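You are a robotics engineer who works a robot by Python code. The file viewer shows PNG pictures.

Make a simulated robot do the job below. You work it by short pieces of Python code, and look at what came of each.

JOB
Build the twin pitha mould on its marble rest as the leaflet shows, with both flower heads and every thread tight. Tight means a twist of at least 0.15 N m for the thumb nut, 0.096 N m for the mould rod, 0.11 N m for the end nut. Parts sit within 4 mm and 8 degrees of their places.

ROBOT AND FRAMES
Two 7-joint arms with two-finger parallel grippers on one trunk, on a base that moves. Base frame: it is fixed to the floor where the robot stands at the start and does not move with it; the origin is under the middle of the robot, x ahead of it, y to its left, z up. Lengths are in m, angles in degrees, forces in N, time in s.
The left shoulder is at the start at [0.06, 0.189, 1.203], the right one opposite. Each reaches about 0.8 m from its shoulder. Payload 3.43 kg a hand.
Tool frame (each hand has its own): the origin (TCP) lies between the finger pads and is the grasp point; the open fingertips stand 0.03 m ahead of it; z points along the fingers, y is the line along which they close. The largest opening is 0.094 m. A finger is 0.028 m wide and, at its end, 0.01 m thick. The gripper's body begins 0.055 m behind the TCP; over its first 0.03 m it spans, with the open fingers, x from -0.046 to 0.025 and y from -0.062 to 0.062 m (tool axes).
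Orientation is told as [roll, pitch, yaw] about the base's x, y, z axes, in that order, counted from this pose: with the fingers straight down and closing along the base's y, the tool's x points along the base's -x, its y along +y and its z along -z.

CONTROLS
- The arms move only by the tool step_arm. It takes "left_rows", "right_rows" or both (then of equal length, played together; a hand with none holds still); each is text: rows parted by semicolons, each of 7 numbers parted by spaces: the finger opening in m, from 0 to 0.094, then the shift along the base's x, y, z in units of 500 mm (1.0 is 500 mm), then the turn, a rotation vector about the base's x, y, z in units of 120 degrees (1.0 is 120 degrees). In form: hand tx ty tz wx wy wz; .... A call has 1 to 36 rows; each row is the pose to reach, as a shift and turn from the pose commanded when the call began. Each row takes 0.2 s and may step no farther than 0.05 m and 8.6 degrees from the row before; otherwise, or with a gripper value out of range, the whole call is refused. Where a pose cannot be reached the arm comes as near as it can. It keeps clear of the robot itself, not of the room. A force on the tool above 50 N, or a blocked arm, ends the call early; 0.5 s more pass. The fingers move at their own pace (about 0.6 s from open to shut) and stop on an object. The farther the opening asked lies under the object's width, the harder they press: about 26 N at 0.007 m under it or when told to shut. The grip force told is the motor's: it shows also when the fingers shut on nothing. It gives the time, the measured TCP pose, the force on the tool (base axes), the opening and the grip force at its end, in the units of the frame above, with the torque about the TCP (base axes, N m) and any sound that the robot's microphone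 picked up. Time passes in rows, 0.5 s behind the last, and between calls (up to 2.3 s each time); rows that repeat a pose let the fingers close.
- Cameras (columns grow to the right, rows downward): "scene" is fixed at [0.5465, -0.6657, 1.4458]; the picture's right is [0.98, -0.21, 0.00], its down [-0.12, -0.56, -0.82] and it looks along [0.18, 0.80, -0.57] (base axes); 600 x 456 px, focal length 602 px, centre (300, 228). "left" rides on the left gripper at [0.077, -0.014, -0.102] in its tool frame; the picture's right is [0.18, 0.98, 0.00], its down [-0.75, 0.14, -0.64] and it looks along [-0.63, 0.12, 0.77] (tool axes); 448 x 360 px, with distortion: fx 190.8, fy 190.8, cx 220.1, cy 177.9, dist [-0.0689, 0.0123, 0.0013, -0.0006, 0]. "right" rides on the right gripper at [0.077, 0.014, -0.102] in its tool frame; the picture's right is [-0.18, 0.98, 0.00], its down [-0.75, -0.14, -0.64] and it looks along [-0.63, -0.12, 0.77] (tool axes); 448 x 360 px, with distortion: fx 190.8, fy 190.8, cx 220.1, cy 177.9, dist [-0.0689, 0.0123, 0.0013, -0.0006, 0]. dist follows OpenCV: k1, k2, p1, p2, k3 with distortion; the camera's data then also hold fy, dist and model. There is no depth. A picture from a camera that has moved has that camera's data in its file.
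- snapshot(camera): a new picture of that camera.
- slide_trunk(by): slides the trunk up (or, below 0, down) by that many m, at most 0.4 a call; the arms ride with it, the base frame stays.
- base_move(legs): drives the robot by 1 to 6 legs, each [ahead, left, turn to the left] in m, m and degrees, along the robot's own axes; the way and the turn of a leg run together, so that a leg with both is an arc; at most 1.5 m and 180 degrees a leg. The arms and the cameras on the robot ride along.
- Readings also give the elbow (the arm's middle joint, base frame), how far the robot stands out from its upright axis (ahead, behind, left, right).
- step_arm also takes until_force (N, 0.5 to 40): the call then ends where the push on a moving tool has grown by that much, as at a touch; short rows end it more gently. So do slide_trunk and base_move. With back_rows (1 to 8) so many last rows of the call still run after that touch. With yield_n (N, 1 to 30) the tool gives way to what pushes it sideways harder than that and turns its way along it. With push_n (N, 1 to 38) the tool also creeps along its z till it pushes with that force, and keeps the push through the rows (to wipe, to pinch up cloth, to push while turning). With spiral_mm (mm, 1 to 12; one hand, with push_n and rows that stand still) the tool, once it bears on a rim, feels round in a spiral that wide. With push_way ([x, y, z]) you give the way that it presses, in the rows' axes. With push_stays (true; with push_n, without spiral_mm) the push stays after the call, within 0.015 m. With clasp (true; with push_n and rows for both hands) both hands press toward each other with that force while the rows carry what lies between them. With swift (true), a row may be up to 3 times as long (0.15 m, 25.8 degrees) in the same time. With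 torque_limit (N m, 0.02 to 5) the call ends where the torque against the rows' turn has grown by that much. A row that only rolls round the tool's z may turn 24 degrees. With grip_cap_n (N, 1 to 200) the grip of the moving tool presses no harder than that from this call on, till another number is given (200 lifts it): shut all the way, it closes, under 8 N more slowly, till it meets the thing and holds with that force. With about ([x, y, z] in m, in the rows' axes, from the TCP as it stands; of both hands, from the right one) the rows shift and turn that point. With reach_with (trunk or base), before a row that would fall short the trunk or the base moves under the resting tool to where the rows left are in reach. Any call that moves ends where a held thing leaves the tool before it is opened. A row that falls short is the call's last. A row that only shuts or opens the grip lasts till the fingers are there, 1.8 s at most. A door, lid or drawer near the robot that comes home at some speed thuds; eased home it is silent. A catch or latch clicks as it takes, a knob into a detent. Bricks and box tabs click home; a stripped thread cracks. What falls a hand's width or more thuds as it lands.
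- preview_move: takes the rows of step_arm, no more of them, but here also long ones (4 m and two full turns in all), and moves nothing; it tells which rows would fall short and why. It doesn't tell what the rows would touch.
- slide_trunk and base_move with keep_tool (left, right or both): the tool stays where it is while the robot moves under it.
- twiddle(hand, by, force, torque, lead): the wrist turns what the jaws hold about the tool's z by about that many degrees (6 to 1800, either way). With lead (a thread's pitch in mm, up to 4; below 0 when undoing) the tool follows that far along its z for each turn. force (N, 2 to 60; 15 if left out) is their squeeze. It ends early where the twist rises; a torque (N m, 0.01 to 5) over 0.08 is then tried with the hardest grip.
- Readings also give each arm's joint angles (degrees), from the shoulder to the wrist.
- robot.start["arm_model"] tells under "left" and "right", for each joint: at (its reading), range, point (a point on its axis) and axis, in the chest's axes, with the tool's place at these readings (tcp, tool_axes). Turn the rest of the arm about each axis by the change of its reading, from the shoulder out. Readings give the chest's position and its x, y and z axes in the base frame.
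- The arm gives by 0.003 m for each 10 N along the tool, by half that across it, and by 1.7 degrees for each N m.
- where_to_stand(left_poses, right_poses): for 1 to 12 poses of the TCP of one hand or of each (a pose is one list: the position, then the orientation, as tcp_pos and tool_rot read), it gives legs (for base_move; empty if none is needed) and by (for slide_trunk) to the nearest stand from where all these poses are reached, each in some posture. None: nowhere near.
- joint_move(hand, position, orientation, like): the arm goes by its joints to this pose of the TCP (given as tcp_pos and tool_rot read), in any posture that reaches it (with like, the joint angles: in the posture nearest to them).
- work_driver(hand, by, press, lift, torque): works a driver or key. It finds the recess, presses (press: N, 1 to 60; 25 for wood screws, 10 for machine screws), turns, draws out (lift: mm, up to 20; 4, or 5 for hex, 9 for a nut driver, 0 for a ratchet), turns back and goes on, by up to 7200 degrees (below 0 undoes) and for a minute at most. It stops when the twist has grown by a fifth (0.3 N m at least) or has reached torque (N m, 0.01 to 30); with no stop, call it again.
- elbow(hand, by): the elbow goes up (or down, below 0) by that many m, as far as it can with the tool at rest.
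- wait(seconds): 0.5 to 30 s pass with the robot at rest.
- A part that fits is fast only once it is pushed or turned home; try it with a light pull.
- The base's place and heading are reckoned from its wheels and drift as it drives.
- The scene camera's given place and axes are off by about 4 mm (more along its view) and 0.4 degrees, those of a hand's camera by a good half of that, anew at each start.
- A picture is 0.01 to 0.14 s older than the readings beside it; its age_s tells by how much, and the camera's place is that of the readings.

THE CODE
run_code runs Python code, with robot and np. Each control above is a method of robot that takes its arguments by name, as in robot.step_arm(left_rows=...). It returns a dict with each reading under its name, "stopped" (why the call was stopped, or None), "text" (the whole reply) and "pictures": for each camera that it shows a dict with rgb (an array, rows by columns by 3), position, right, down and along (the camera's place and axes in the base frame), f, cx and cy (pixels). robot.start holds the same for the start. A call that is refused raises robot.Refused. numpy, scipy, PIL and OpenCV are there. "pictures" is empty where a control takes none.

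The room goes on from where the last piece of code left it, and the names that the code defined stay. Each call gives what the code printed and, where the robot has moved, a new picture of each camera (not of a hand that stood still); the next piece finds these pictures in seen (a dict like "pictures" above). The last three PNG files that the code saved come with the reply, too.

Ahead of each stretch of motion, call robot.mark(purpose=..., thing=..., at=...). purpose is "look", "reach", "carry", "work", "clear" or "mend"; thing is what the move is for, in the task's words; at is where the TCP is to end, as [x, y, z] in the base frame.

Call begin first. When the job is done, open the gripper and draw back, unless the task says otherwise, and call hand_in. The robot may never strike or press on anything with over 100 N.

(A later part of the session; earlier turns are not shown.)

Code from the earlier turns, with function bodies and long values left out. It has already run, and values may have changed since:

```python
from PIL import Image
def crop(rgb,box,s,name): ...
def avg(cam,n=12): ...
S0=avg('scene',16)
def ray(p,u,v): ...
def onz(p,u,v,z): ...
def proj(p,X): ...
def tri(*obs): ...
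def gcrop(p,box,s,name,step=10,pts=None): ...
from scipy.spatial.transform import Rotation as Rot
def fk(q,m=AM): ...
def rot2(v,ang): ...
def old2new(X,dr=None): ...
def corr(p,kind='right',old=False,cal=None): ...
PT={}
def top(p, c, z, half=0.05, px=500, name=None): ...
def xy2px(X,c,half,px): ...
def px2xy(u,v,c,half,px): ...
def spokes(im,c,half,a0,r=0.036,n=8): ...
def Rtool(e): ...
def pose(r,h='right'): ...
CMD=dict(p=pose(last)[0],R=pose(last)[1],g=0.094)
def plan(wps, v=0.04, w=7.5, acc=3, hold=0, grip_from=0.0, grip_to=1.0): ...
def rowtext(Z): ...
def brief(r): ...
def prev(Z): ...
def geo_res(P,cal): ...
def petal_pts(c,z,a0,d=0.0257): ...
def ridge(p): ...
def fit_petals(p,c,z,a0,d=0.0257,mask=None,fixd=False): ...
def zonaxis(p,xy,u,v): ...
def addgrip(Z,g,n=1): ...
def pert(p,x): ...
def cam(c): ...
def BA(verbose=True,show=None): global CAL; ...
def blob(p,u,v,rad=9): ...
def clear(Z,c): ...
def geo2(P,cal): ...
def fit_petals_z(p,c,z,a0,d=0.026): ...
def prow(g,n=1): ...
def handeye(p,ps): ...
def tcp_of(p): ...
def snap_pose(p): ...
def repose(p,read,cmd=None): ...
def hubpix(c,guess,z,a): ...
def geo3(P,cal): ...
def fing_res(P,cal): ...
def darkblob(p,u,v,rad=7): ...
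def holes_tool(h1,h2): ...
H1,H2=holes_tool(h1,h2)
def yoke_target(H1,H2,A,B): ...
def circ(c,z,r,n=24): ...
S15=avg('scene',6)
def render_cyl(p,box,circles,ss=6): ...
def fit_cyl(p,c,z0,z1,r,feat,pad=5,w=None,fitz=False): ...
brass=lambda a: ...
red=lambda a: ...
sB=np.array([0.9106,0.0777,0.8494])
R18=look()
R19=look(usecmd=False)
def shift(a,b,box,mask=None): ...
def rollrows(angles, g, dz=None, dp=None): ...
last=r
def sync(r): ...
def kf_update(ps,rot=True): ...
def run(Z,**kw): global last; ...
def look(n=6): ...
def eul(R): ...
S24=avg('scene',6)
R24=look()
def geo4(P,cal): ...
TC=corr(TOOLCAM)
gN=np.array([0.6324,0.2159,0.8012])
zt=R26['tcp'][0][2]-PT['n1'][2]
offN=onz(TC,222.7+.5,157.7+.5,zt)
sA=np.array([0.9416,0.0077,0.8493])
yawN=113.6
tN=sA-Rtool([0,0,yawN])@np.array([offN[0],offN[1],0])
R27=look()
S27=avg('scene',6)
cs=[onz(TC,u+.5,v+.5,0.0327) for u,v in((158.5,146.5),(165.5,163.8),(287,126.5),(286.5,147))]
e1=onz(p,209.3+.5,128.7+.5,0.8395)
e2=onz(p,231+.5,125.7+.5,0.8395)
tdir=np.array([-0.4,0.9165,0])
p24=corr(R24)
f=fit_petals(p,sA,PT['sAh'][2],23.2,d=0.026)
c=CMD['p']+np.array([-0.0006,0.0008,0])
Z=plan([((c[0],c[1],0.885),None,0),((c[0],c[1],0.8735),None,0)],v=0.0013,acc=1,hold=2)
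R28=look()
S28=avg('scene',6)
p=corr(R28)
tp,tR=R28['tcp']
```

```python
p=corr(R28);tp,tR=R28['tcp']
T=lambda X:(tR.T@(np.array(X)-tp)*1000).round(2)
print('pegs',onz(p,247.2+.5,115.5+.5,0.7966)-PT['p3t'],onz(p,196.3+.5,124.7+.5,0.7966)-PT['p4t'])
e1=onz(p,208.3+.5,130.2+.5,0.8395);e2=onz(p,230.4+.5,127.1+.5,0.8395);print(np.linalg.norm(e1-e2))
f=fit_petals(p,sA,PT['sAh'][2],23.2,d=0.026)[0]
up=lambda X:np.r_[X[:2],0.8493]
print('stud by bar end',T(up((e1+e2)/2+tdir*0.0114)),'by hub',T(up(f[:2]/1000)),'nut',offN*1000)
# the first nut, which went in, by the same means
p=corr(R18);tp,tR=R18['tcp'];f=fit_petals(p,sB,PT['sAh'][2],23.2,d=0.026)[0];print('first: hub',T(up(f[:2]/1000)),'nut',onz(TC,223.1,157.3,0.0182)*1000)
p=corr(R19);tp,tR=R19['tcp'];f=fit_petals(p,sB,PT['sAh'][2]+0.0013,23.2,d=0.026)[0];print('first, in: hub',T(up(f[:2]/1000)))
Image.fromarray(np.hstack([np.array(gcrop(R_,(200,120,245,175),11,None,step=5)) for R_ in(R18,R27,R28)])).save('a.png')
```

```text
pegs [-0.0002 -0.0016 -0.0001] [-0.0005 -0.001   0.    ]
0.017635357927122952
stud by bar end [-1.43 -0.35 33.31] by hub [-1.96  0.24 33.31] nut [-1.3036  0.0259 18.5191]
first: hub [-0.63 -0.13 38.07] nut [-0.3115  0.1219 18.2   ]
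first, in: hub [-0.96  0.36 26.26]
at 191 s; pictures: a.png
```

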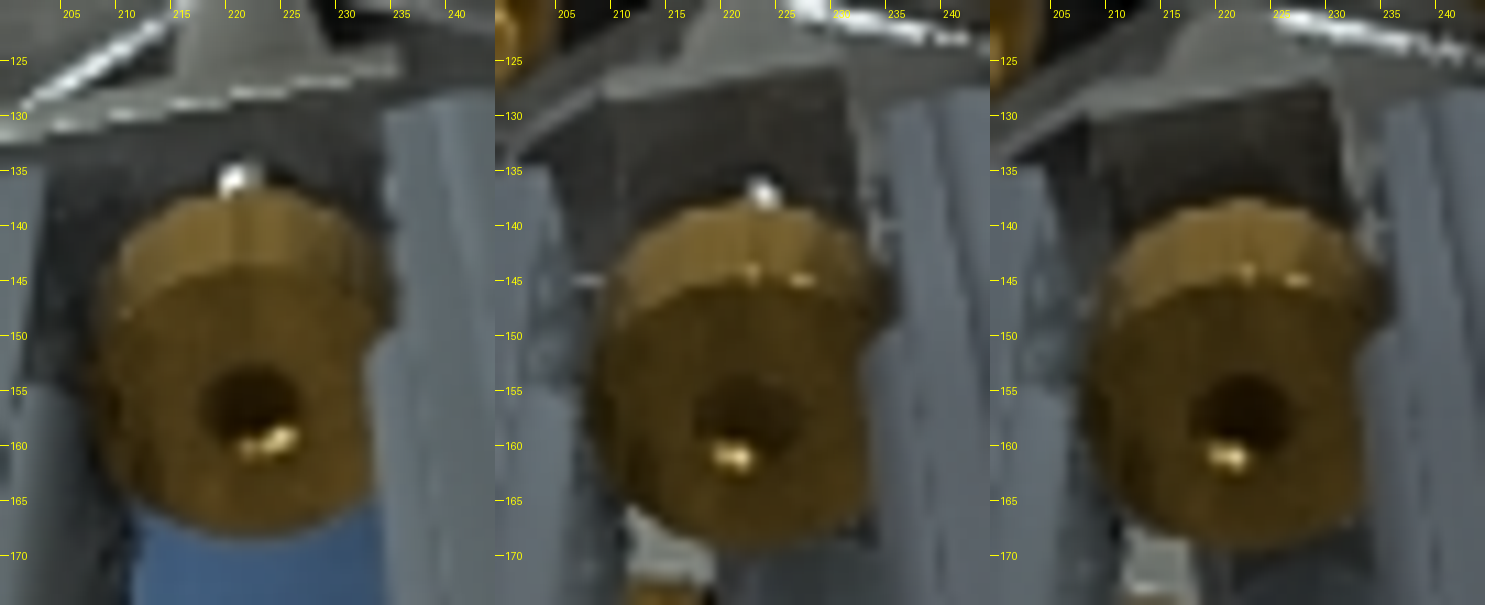

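```python
robot.mark(purpose='work',thing='thumb nut',at=[0.9418,0.0068,0.875])
r=run(prow(0.0,6),push_n=4,spiral_mm=2)
R29=look();S29=avg('scene',6)
p=corr(R29);tp,tR=R29['tcp'];print(tp,eul(tR),tp+tR@offN)
print(fit_petals(p,sA,PT['sAh'][2],23.2,d=0.026),shift(S27,S29,(462,312,494,330)))
gcrop(R29,(160,75,290,200),9,'a.png',pts=proj(p,np.array([PT['p3t'],PT['p4t']]))-.5)
gcrop(S29,(445,255,505,335),12,'b.png',step=5)
```

```text
t 197.2 stopped stopped in row 6 (right hand): it sank and bears again, or is held from two sides; the commanded pose is now the measured one pos [0.9396, 0.0085, 0.8747] rot [0.1, 0.6, 113.3] F [1.8, -1.9, 0.5] T [-0.04, -0.04, -0.01] w 0.021 gf 25.7 q [97.2, 62.1, 21.2, 55.0, -0.8, 41.6, -92.7] chest z 1.2031
    {'right_mean force': [0.11, 0.41, 2.98], "right joints allow a turn about the tool's z of": [260.0, -80.0], 'the right tool went since the first touch': [-0.0003, 0.0024, 0.0005], 'stopped in row 6 (right hand)': 'it sank and bears again, or is held from two sides; the commanded pose is now the measured one'}
[0.9396 0.0082 0.8752] [  0.1104   0.6216 113.311 ] [0.9391 0.0092 0.8566]
(array([938.8394,   8.3135,  23.7686,  26.0806]), np.float64(-4.532541015966474)) [-0.1179 -0.5075]
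at 197 s; pictures: scene, right, a.png, b.png
```

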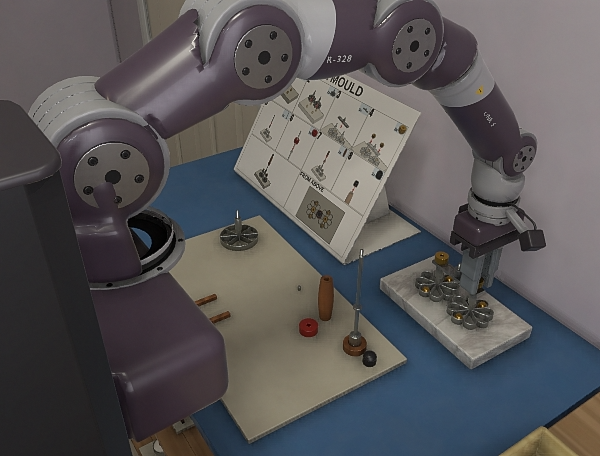

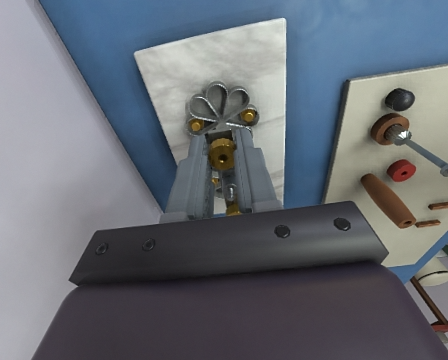

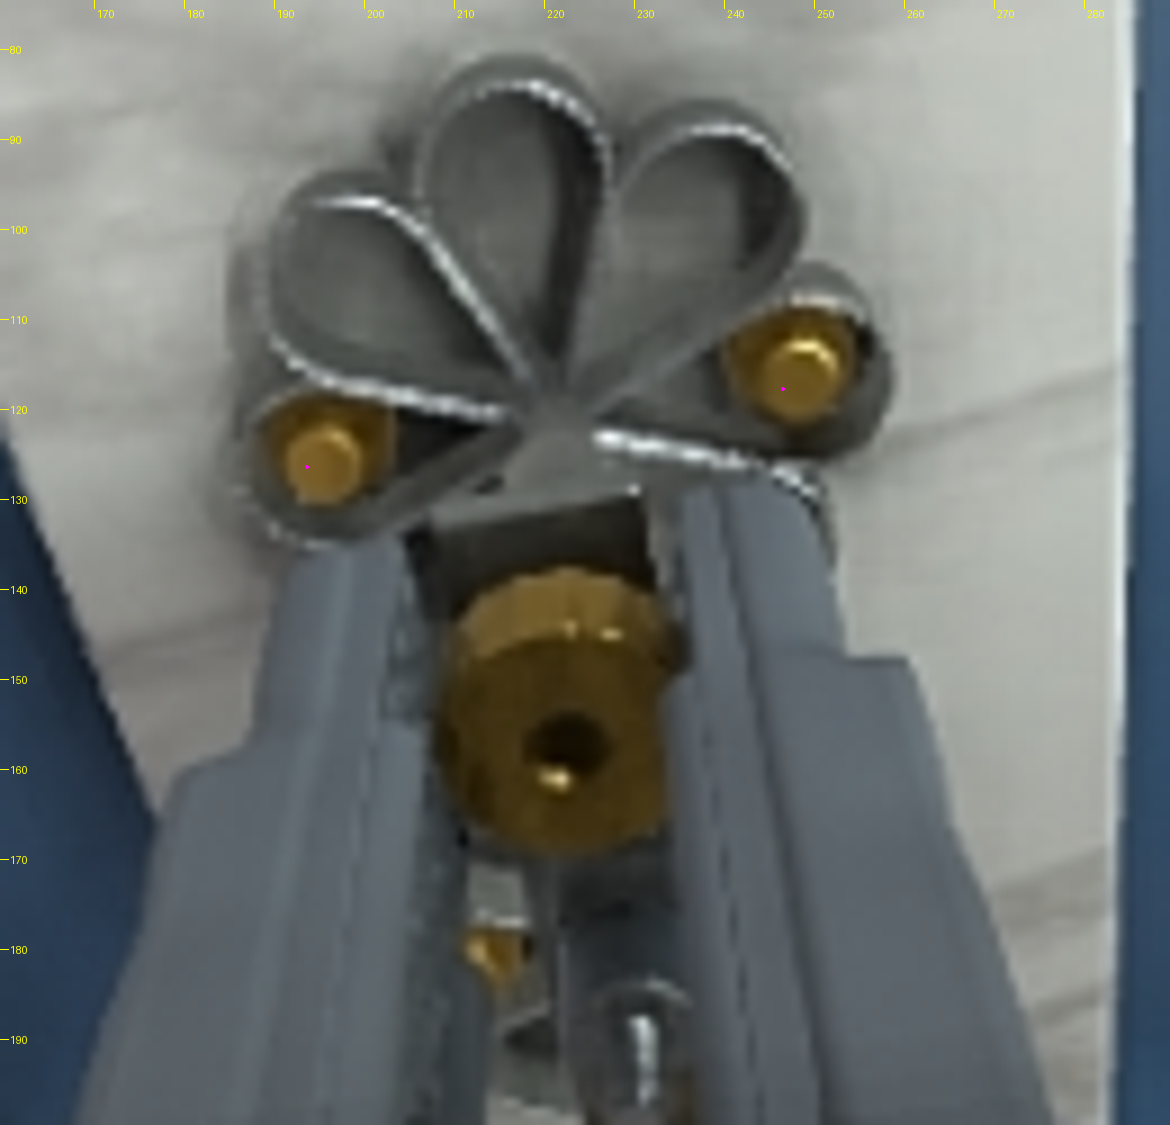

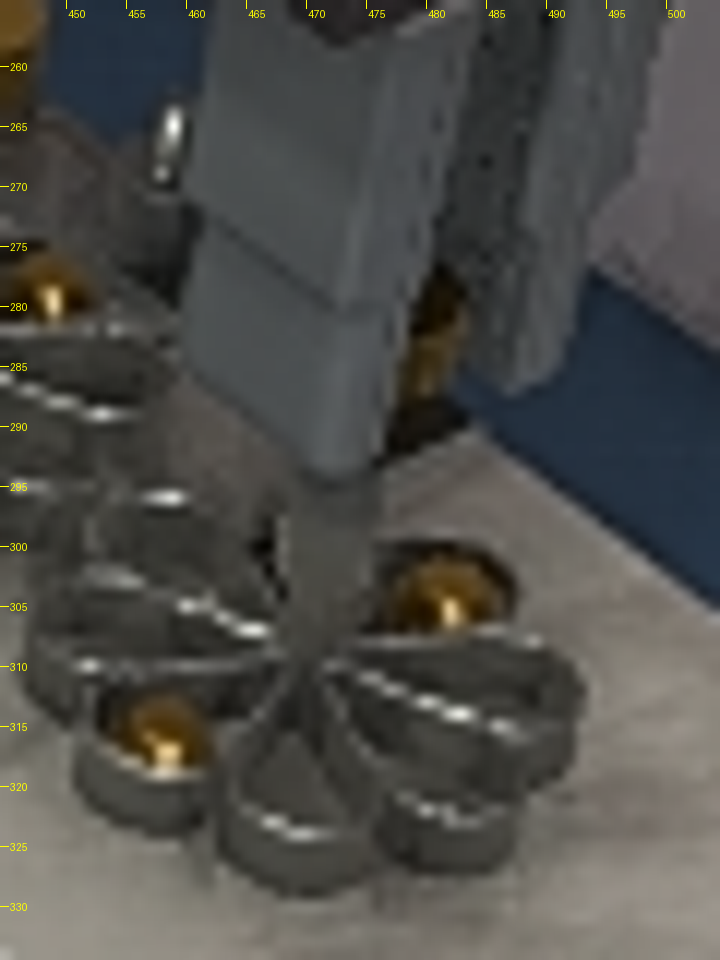

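```python
robot.mark(purpose='work',thing='thumb nut',at=[0.9413,0.008,0.873])
def stroke_about(off,yaw1,dpos,dz,step=8.4,g=0.0):
    # turn to an upright yaw1 about the point off (tool frame), which shifts by dpos early on and sinks by dz
    y0=eul(CMD['R'])[2];tilt=Rot.from_matrix(Rtool([0,0,y0])@CMD['R'].T).as_rotvec()
    n=int(np.ceil(abs(yaw1-y0)/step))+1; w=np.r_[0.5,np.ones(n-2),0.5];u=np.cumsum(w)/w.sum()
    c0=CMD['p']+CMD['R']@off;Z=[]
    for s in u:
        k=min(1,s*4);a=np.radians(yaw1-y0)*s
        Rd=Rot.from_euler('z',a)*Rot.from_rotvec(tilt*k);Rn=Rd.as_matrix()@CMD['R']
        rv=Rd.as_rotvec();nv=np.linalg.norm(rv)
        if abs(a)>np.pi: rv=rv/nv*(nv-2*np.pi)
        Z.append(np.r_[c0+np.array(dpos)*k+[0,0,dz*s]-Rn@off,rv,g])
    return np.array(Z)
Z=stroke_about(offN,-110,(0.0005,-0.0021,0),-0.0004)
print(len(Z),np.degrees(Z[[0,5,15,20,21,22,23,-1],3:6]).round(1))
prev(Z)
```

```text
28 [[   0.     0.    -4.1]
 [   0.5   -0.1  -45.5]
 [   0.5   -0.6 -128.2]
 [   0.3   -0.9 -169.5]
 [   0.2   -0.9 -177.8]
 [   0.2   -1.  -186.1]
 [   0.1   -1.1 -194.4]
 [  -0.2   -1.3 -223.3]]
28 rows: every row is in reach
at 197 s; pictures: scene
```

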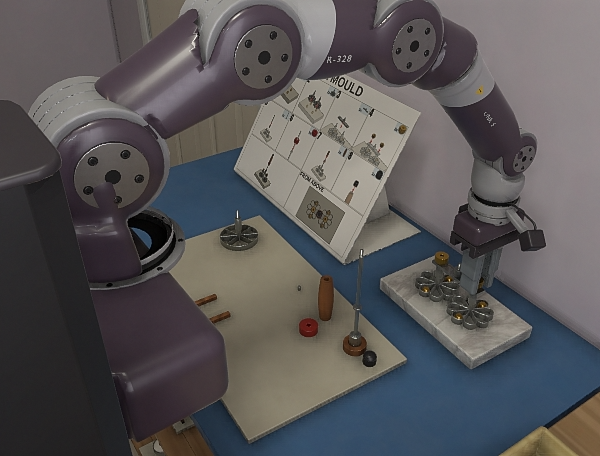

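```python
r=run(Z,torque_limit=0.22)
R30=look();S30=avg('scene',6)
p=corr(R30);tp,tR=R30['tcp'];print(tp,eul(tR),tp+tR@offN)
print(fit_petals(p,sA,PT['sAh'][2],23.2,d=0.026),shift(S27,S30,(462,312,494,330)))
gcrop(R30,(140,75,290,200),8,'a.png',pts=proj(p,np.array([PT['p2t'],PT['p4t']]))-.5)
gcrop(S30,(445,255,505,335),12,'b.png',step=5)
```

```text
t 203.2 stopped None pos [0.9412, 0.0091, 0.8743] rot [-0.4, -0.5, -109.9] F [-0.6, 0.3, 0.6] T [0.01, 0.03, 0.03] w 0.021 gf 25.9 q [97.3, 62.9, 20.7, 54.0, -0.1, 42.7, 129.8] chest z 1.2032
    {"right joints allow a turn about the tool's z of": [40.0, -300.0]}
[0.9412 0.0092 0.8747] [  -0.3701   -0.4152 -109.8807] [0.9407 0.0078 0.8561]
(array([939.9455,   6.2661,  23.6197,  26.0199]), np.float64(-4.241411863775759)) [-0.0548 -0.3579]
at 203 s; pictures: scene, right, a.png, b.png
```

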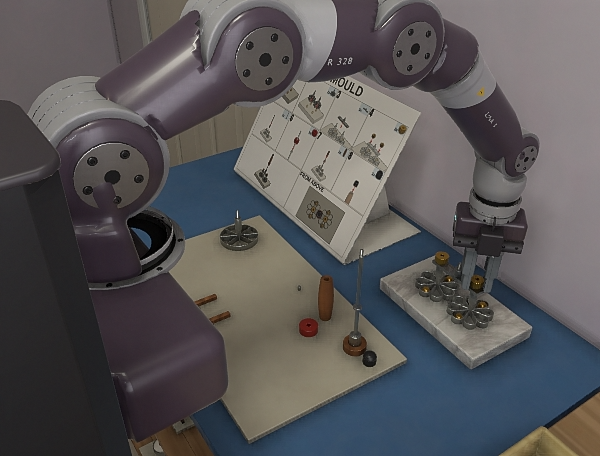

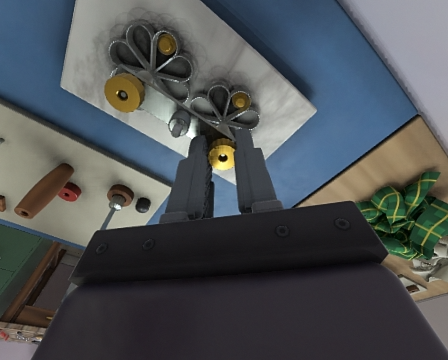

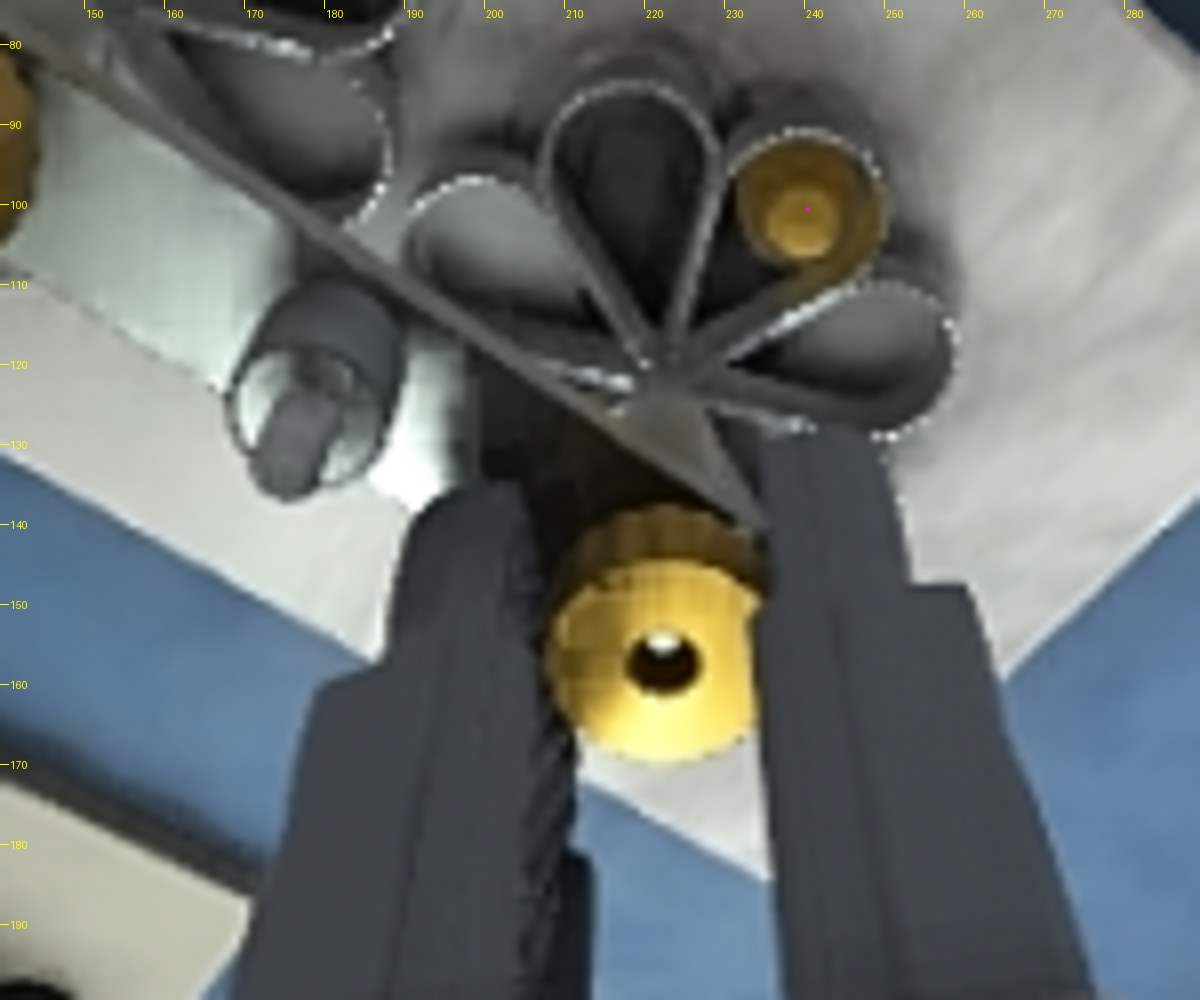

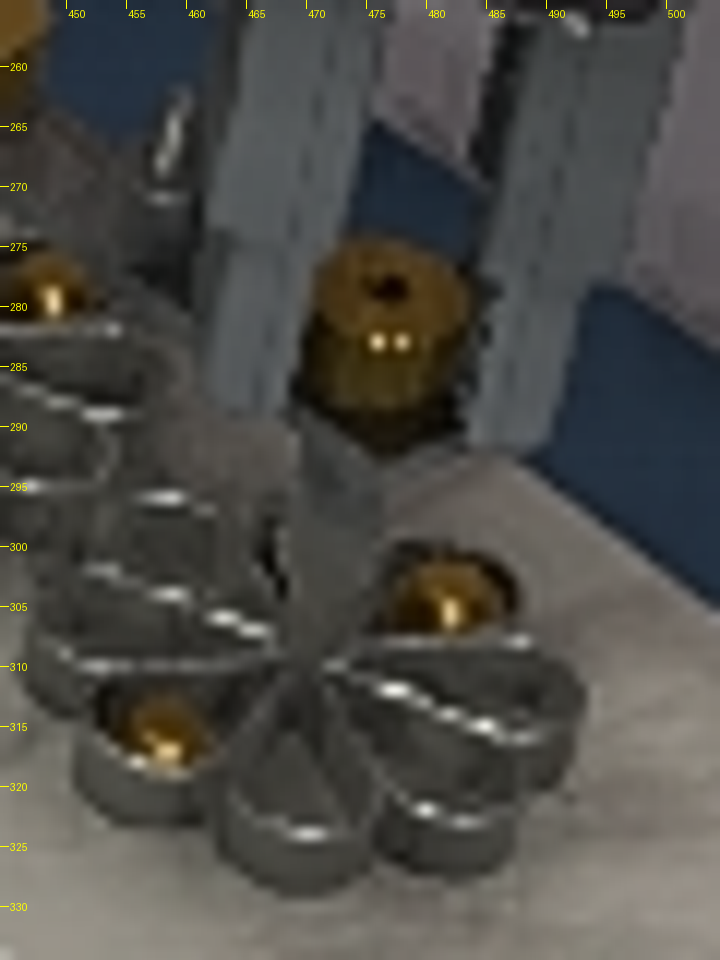

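```python
def ease(total,step):
    n=int(np.ceil(abs(total)/step))+1; w=np.r_[0.5,np.ones(n-2),0.5];return np.cumsum(w)/w.sum()*total
def regrip(back,gopen,centre=None,dz=0.0,step=23):
    Z=[prow(gopen)[0]];p=CMD['p'].copy()
    if centre is not None: p[:2]=centre[:2]
    p[2]+=dz
    if np.linalg.norm(p-CMD['p'])>1e-5: Z.append(np.r_[p,0,0,0,gopen])
    Rr=rollrows(ease(back,step),gopen);Rr[:,:3]=p
    return addgrip(np.vstack([Z,Rr]),0.0)
def forward(ang,lead,step=16):
    a=ease(-ang,step);return rollrows(a,0.0,dz=a/360*lead)
def stroke(back,ang,gopen,lead,tl,centre=None,dz=0.0,step=16):
    r=run(regrip(back,gopen,centre,dz))
    if r['stopped']: return r
    return run(forward(ang,lead,step),torque_limit=tl)
HIST=[(R30,S30)]
for i in range(2):
    r=stroke(260,260,0.029,0.0007,0.17,centre=(0.9413,0.0082) if i==0 else None)
    HIST.append((look(),avg('scene',6)))
    print('nut',shift(S30,HIST[-1][1],(470,272,484,282)),'head',shift(S30,HIST[-1][1],(462,312,494,330)))
    if r['stopped']:break
Image.fromarray(np.hstack([np.array(gcrop(h[0],(200,120,245,175),11,None,step=5)) for h in HIST])).save('a.png')
Image.fromarray(np.hstack([np.array(gcrop(h[1],(460,268,495,305),14,None,step=5)) for h in HIST])).save('b.png')
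```

```text
t 207.3 stopped None pos [0.9411, 0.0093, 0.8736] rot [0.6, -0.2, 150.2] F [0.6, -0.8, 1.2] T [0.03, -0.02, 0.04] w 0.0208 gf 25.7 q [97.3, 62.8, 20.9, 54.3, -0.3, 42.3, -130.1] chest z 1.2032
    {"right joints allow a turn about the tool's z of": [300.0, -40.0]}
t 211.3 stopped None pos [0.941, 0.0088, 0.8737] rot [-0.2, -0.2, -110.3] F [0.9, -0.4, -0.2] T [0.03, -0.01, -0.01] w 0.0207 gf 25.3 q [97.4, 62.6, 21.0, 54.5, 0.0, 42.0, 130.0] chest z 1.2032
    {"right joints allow a turn about the tool's z of": [40.0, -300.0]}
nut [-0.2177  0.7021] head [-0.0306  0.1989]
t 215.0 stopped None pos [0.9415, 0.0084, 0.8746] rot [0.5, -0.3, 149.7] F [-0.3, -0.3, -0.4] T [0.06, 0.0, 0.03] w 0.0208 gf 26.2 q [97.3, 62.8, 20.8, 54.6, -0.2, 42.3, -129.8] chest z 1.2032
    {"right joints allow a turn about the tool's z of": [300.0, -40.0]}
t 219.0 stopped None pos [0.9415, 0.0083, 0.8749] rot [0.0, -0.1, -110.3] F [1.6, -1.9, 1.9] T [-0.05, -0.03, 0.01] w 0.0207 gf 26.1 q [97.5, 62.4, 21.1, 54.9, -0.1, 41.5, 130.1] chest z 1.2026
    {"right joints allow a turn about the tool's z of": [40.0, -300.0]}
nut [-0.1408  1.3261] head [0.0316 0.311 ]
at 219 s; pictures: scene, a.png, b.png
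```

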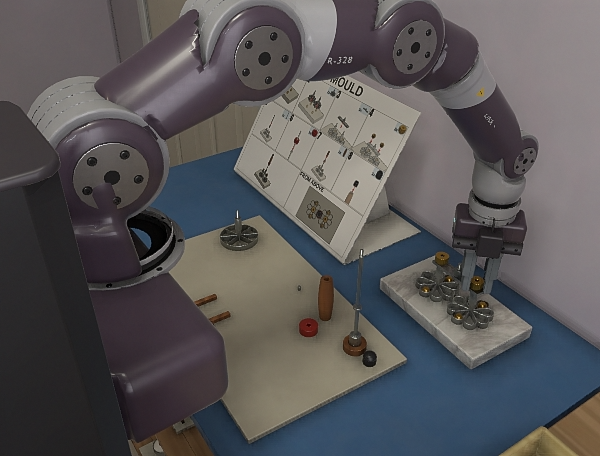

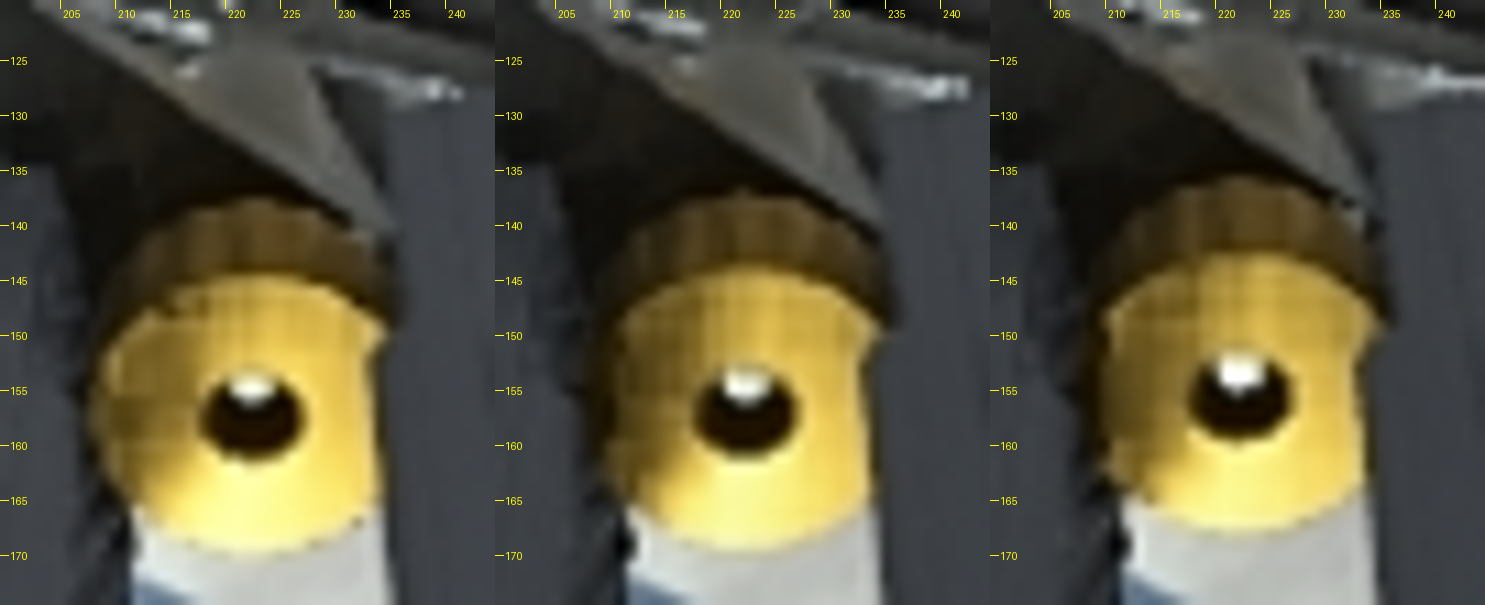

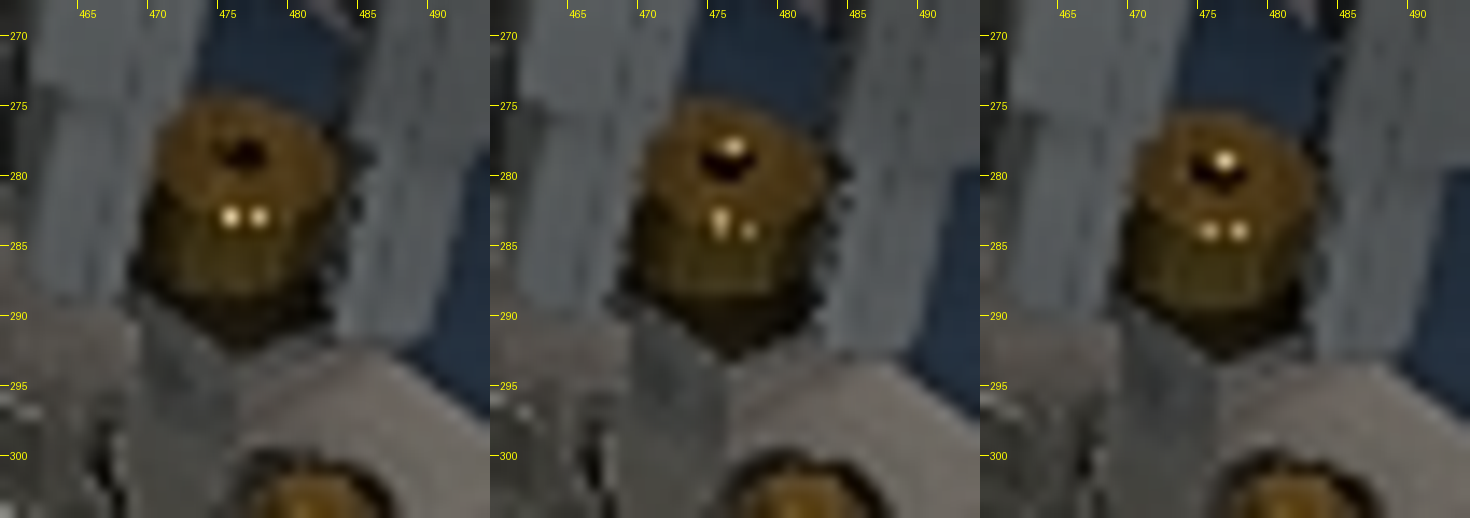

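```python
for i in range(3):
    r=stroke(260,260,0.029,0.0008,0.17,step=14)
    HIST.append((look(),avg('scene',6)))
    print('nut',shift(S30,HIST[-1][1],(470,272,484,282)),'head',shift(S30,HIST[-1][1],(462,312,494,330)))
    if r['stopped']:break
Image.fromarray(np.hstack([np.array(gcrop(h[0],(200,120,245,175),11,None,step=5)) for h in HIST[-3:]])).save('a.png')
Image.fromarray(np.hstack([np.array(gcrop(h[1],(460,268,495,305),14,None,step=5)) for h in HIST[-3:]])).save('b.png')
```

```text
t 223.1 stopped None pos [0.9419, 0.0084, 0.8736] rot [0.4, -0.1, 150.3] F [0.3, -0.9, 0.0] T [0.04, -0.04, 0.02] w 0.021 gf 25.9 q [97.4, 62.9, 20.7, 54.6, -0.2, 42.0, -130.3] chest z 1.2024
    {"right joints allow a turn about the tool's z of": [300.0, -40.0]}
t 227.5 stopped None pos [0.942, 0.0073, 0.8724] rot [-0.2, -0.4, -110.1] F [-1.2, -1.4, 0.6] T [0.03, -0.03, 0.03] w 0.021 gf 25.5 q [97.5, 63.2, 20.6, 54.2, -0.1, 42.4, 129.9] chest z 1.2024
    {"right joints allow a turn about the tool's z of": [40.0, -300.0]}
nut [0.0897 1.3575] head [0.1113 0.2929]
t 231.5 stopped None pos [0.9403, 0.0081, 0.8726] rot [0.2, 0.0, 150.2] F [-0.2, -0.3, 0.2] T [0.03, -0.03, 0.0] w 0.0207 gf 26.2 q [97.3, 62.9, 20.8, 54.8, -0.1, 41.7, -130.2] chest z 1.2024
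    {"right joints allow a turn about the tool's z of": [300.0, -40.0]}
t 235.9 stopped None pos [0.9424, 0.0077, 0.8724] rot [-0.2, -0.5, -110.3] F [-0.6, -0.2, 0.3] T [0.0, -0.03, -0.02] w 0.0207 gf 26.0 q [97.4, 63.2, 20.7, 54.2, -0.2, 42.3, 130.2] chest z 1.2023
    {"right joints allow a turn about the tool's z of": [40.0, -300.0]}
nut [0.1121 1.5314] head [0.2418 0.1156]
t 240.2 stopped None pos [0.9412, 0.0086, 0.872] rot [0.6, -0.3, 149.9] F [-0.8, -1.1, -0.7] T [0.05, -0.04, 0.0] w 0.0208 gf 26.8 q [97.3, 63.5, 20.3, 54.2, -0.3, 42.4, -129.9] chest z 1.2024
    {"right joints allow a turn about the tool's z of": [300.0, -40.0]}
t 245.1 stopped stopped in row 18 (right hand): the torque grew by the amount asked; the commanded pose is now the measured one pos [0.9416, 0.0085, 0.8715] rot [-0.2, -0.4, -74.0] F [1.4, 0.7, 1.0] T [0.02, -0.05, -0.13] w 0.0207 gf 26.3 q [97.4, 63.3, 20.7, 54.2, -0.3, 42.1, 94.0] chest z 1.2023
    {"right joints allow a turn about the tool's z of": [70.0, -260.0], 'stopped in row 18 (right hand)': 'the torque grew by the amount asked; the commanded pose is now the measured one'}
nut [5.4447 1.6261] head [0.4654 0.1267]
at 245 s; pictures: scene, right, a.png, b.png
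```

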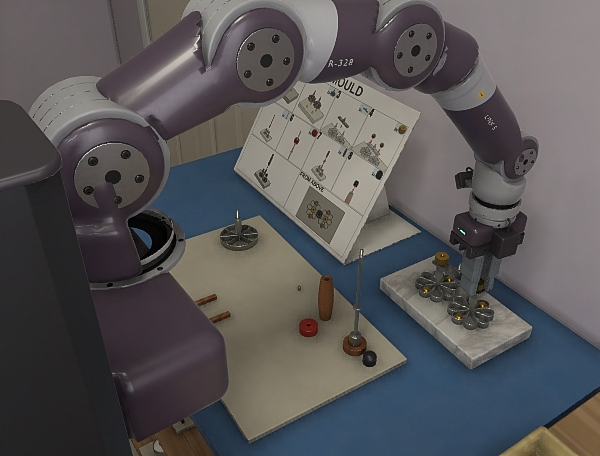

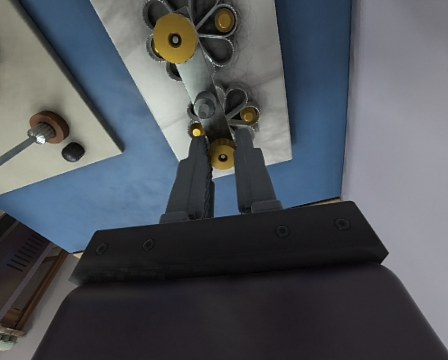

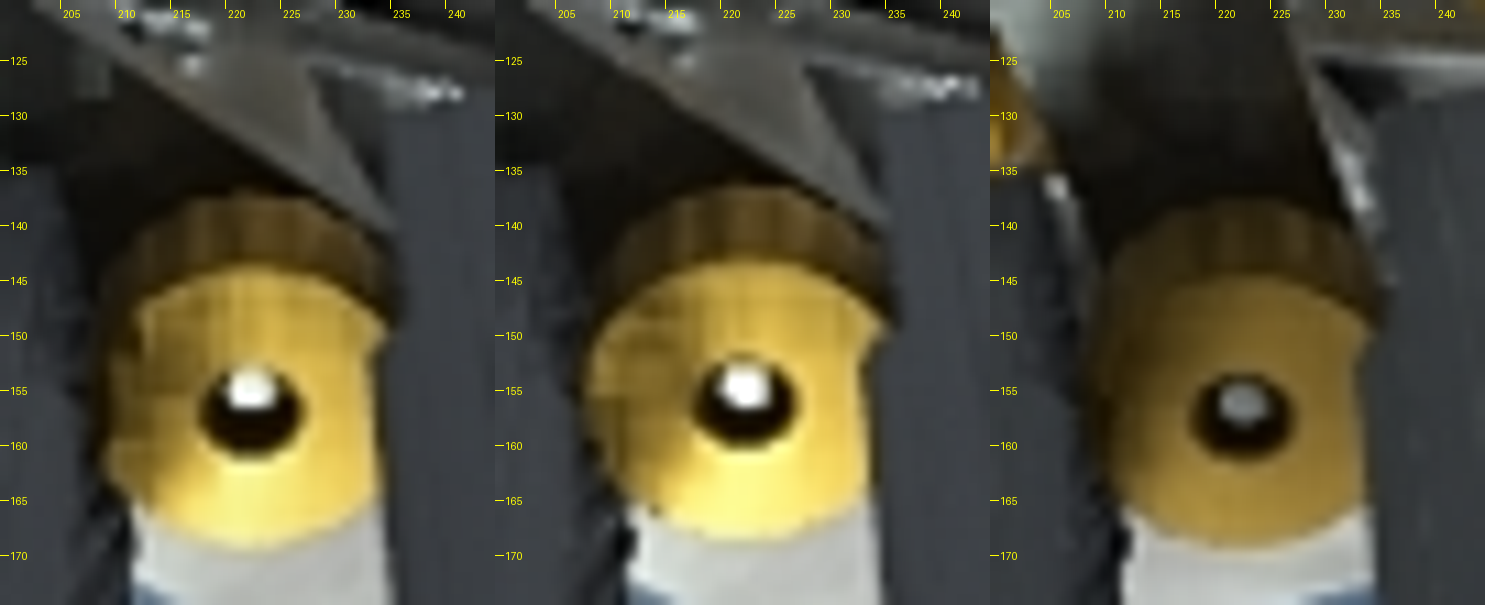

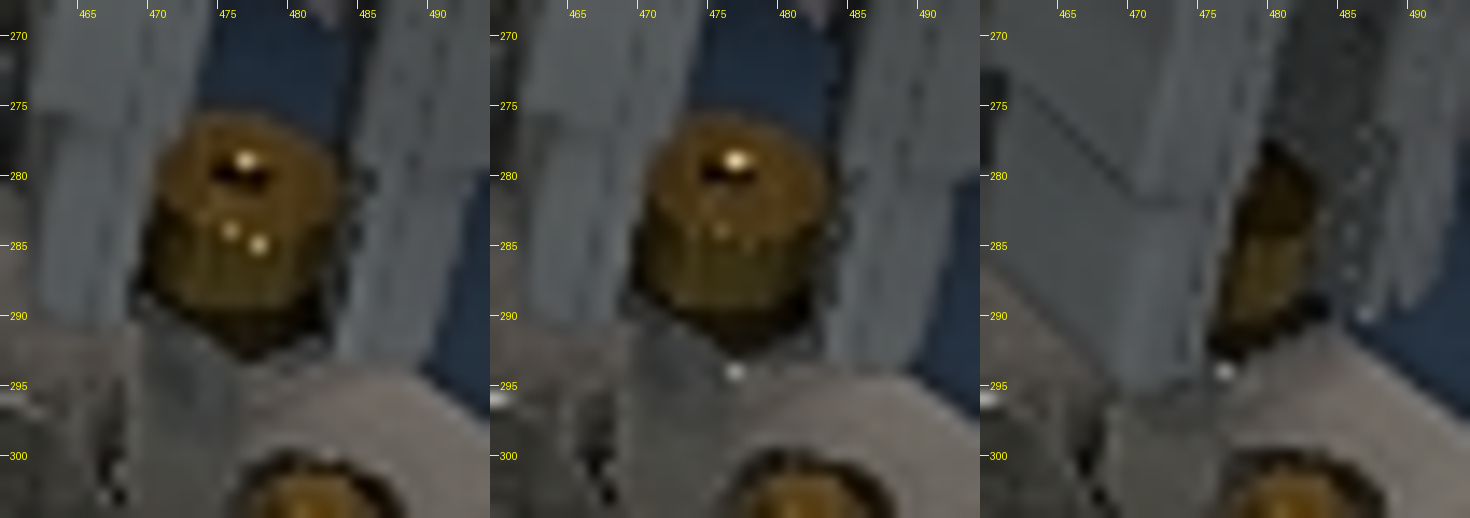

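```python
def tz(n=3):
    global last
    v=[]
    for i in range(n):
        last=robot.wait(seconds=0.5);v.append(last['right_ft_torque'][2])
    return float(np.mean(v)),v
t0,v=tz(2);print(t0,v)
lim=0.22-min(t0,0)
r=run(rollrows(-1.3*np.arange(1,25),0.0),torque_limit=lim)
print(lim,tz(1))
R31=look();S31=avg('scene',6)
gcrop(R31,(130,0,310,200),6,'a.png')
gcrop(S31,(405,225,510,335),10,'b.png')
print('marble',shift(S0,S31,(460,335,535,372)),shift(S0,S31,(376,262,410,292)))
```

```text
-0.095 [-0.09, -0.1]
t 252.7 stopped None pos [0.9418, 0.0078, 0.8707] rot [-0.2, -0.3, -104.8] F [1.7, -0.4, 0.7] T [0.0, -0.07, 0.06] w 0.0205 gf 25.6 q [97.4, 63.0, 20.9, 54.5, -0.1, 41.8, 124.6] chest z 1.2024
    {"right joints allow a turn about the tool's z of": [40.0, -290.0]}
0.315 (0.04, [0.04])
marble [0.0659 0.0755] [-0.2215  0.0889]
at 253 s; pictures: scene, right, a.png, b.png
```

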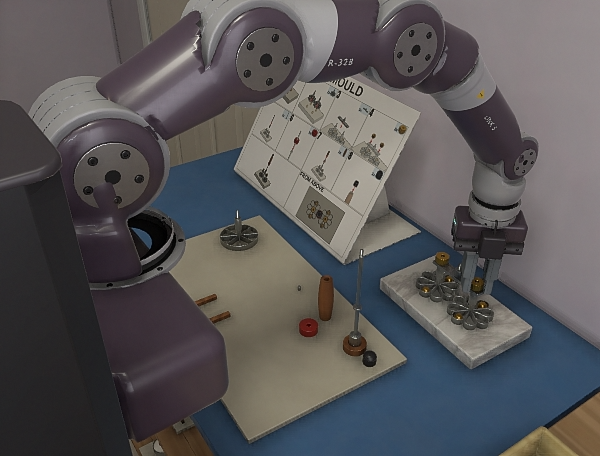

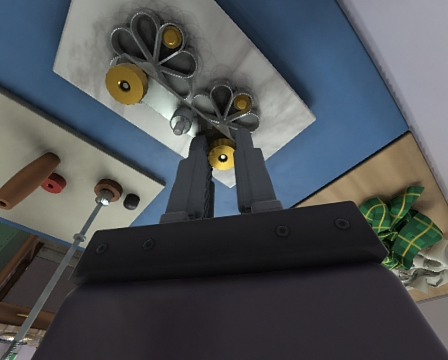

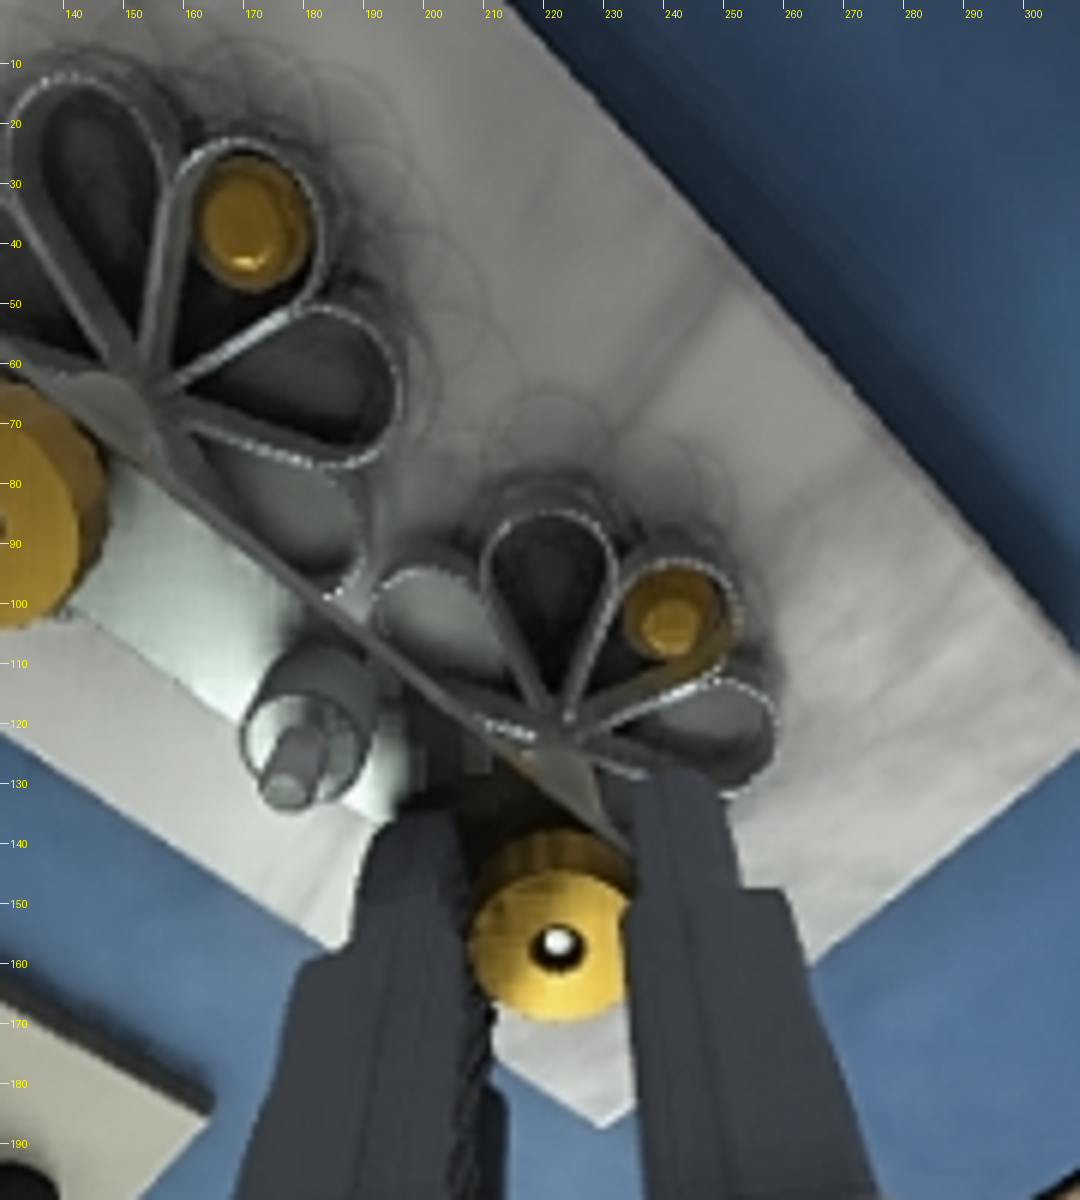

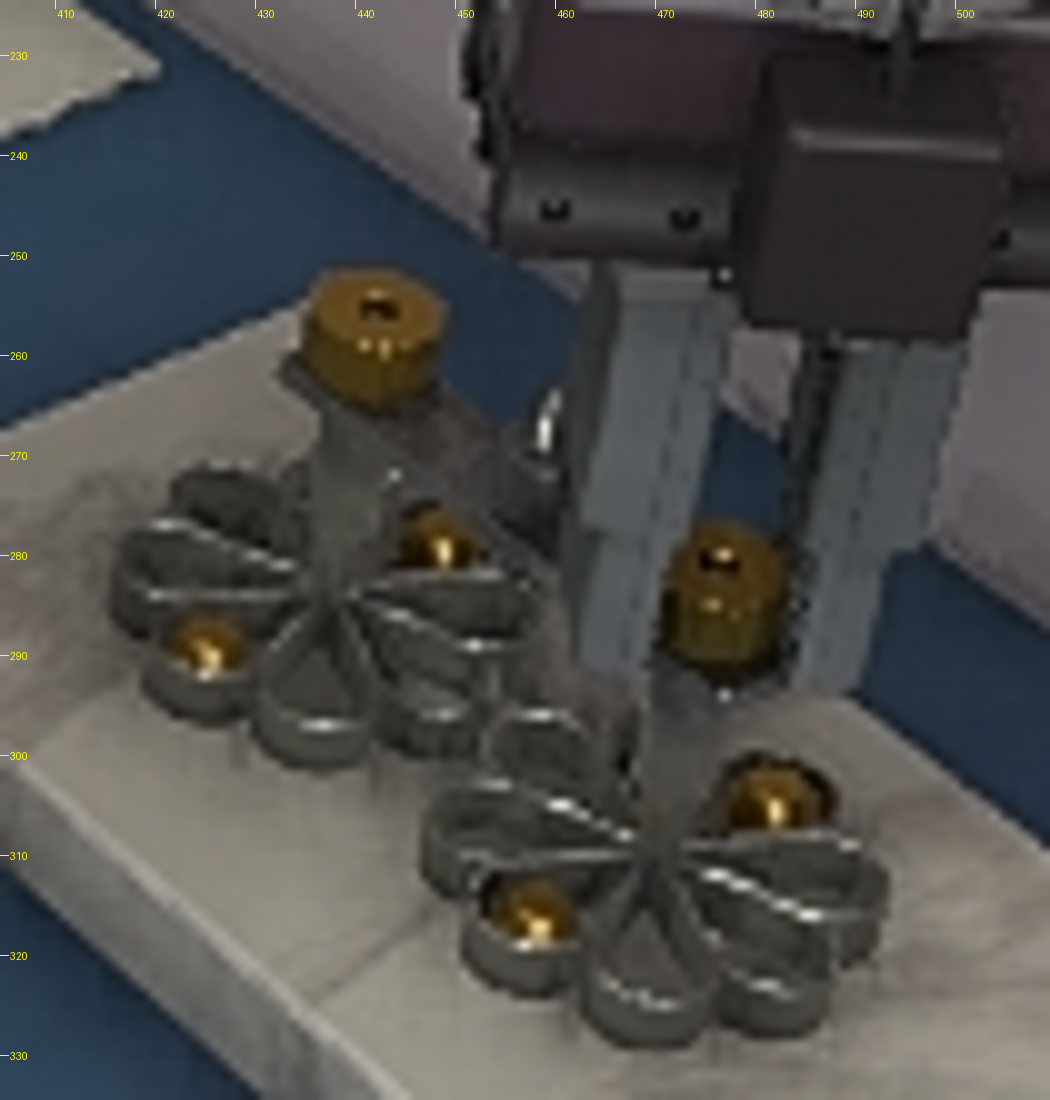

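```python
t0,v=tz(2);print(t0,v)
r=run(rollrows(-1.5*np.arange(1,21),0.0),torque_limit=round(0.19-t0,3))
print(tz(2))
R32=look();S32=avg('scene',6)
Image.fromarray(np.hstack([np.array(gcrop(h,(200,120,245,175),11,None,step=5)) for h in (HIST[-1][0],R31,R32)])).save('a.png')
```

```text
0.035 [0.02, 0.05]
t 255.9 stopped stopped in row 4 (right hand): the torque grew by the amount asked; the commanded pose is now the measured one pos [0.9415, 0.0083, 0.8708] rot [0.3, -0.4, -109.4] F [2.7, -1.3, 0.1] T [0.03, -0.04, -0.04] w 0.0205 gf 25.9 q [97.3, 62.8, 21.1, 54.7, -0.6, 41.4, 129.7] chest z 1.2024
    {"right joints allow a turn about the tool's z of": [40.0, -300.0], 'stopped in row 4 (right hand)': 'the torque grew by the amount asked; the commanded pose is now the measured one'}
(-0.045, [-0.04, -0.05])
at 257 s; pictures: scene, right, a.png
```

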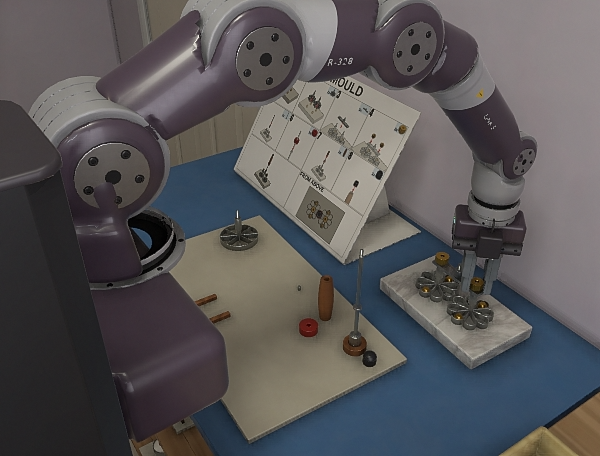

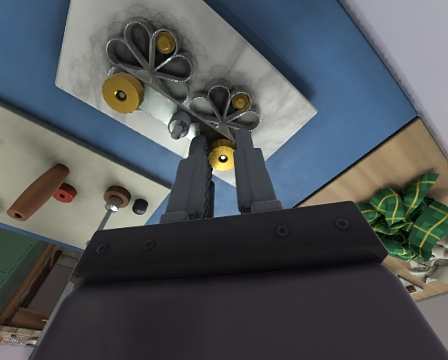

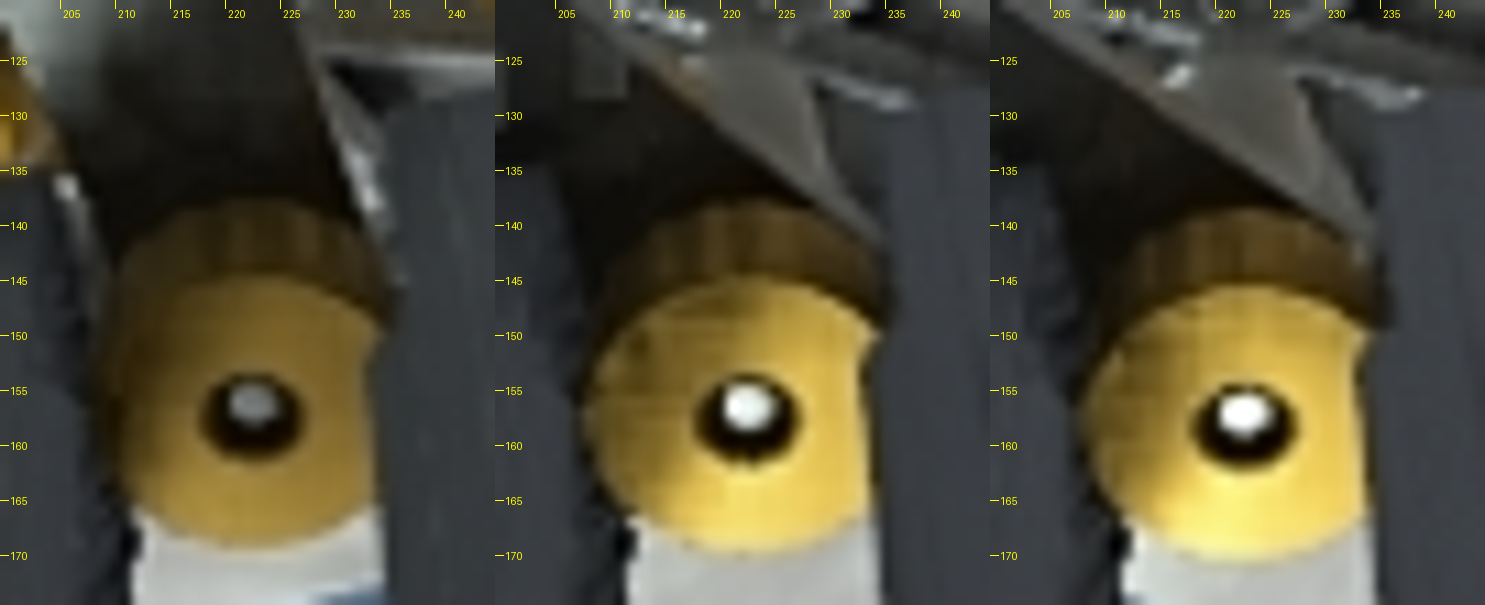

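```python
def lean(step,target,nmax):
    out=[]
    for i in range(nmax):
        global last
        Z=rollrows([-step,-step],0.0)
        r=robot.step_arm(right_rows=rowtext(Z));last=r
        CMD['R']=Rot.from_rotvec(Z[-1,3:6]).as_matrix()@CMD['R']
        print(i,r['stopped'],r['right_tool_rot'],r['right_joint angles'][6],r['right_ft_torque'],r['right_force'],r['right_gripper_width'])
        out.append(r['right_ft_torque'][2])
        if r['right_ft_torque'][2]>=target or r['stopped']:break
    return out
o=lean(0.5,0.2,7)
print(tz(2))
```

```text
0 None [0.2, -0.4, -109.6] 129.9 [0.03, 0.08, 0.12] [0.5, -0.4, 0.1] 0.0205
1 None [0.2, -0.4, -109.6] 129.9 [-0.01, 0.03, 0.11] [-0.1, -0.9, 0.7] 0.0205
2 None [0.1, -0.6, -110.5] 130.7 [0.01, 0.09, 0.15] [-0.7, 0.0, -0.4] 0.0205
3 None [0.1, -0.4, -110.7] 131.0 [0.05, -0.01, 0.14] [-1.1, -0.3, 1.0] 0.0204
4 None [0.0, -0.5, -111.4] 131.7 [0.01, 0.05, 0.18] [-1.9, -0.1, 0.4] 0.0204
5 None [0.0, -0.5, -111.5] 131.9 [-0.04, 0.03, 0.14] [-0.9, -0.7, 0.3] 0.0204
6 None [0.3, -0.1, -112.2] 132.2 [0.02, 0.07, 0.21] [-1.2, -0.1, -0.4] 0.0204
(0.14, [0.17, 0.11])
at 262 s; pictures: scene, right
```

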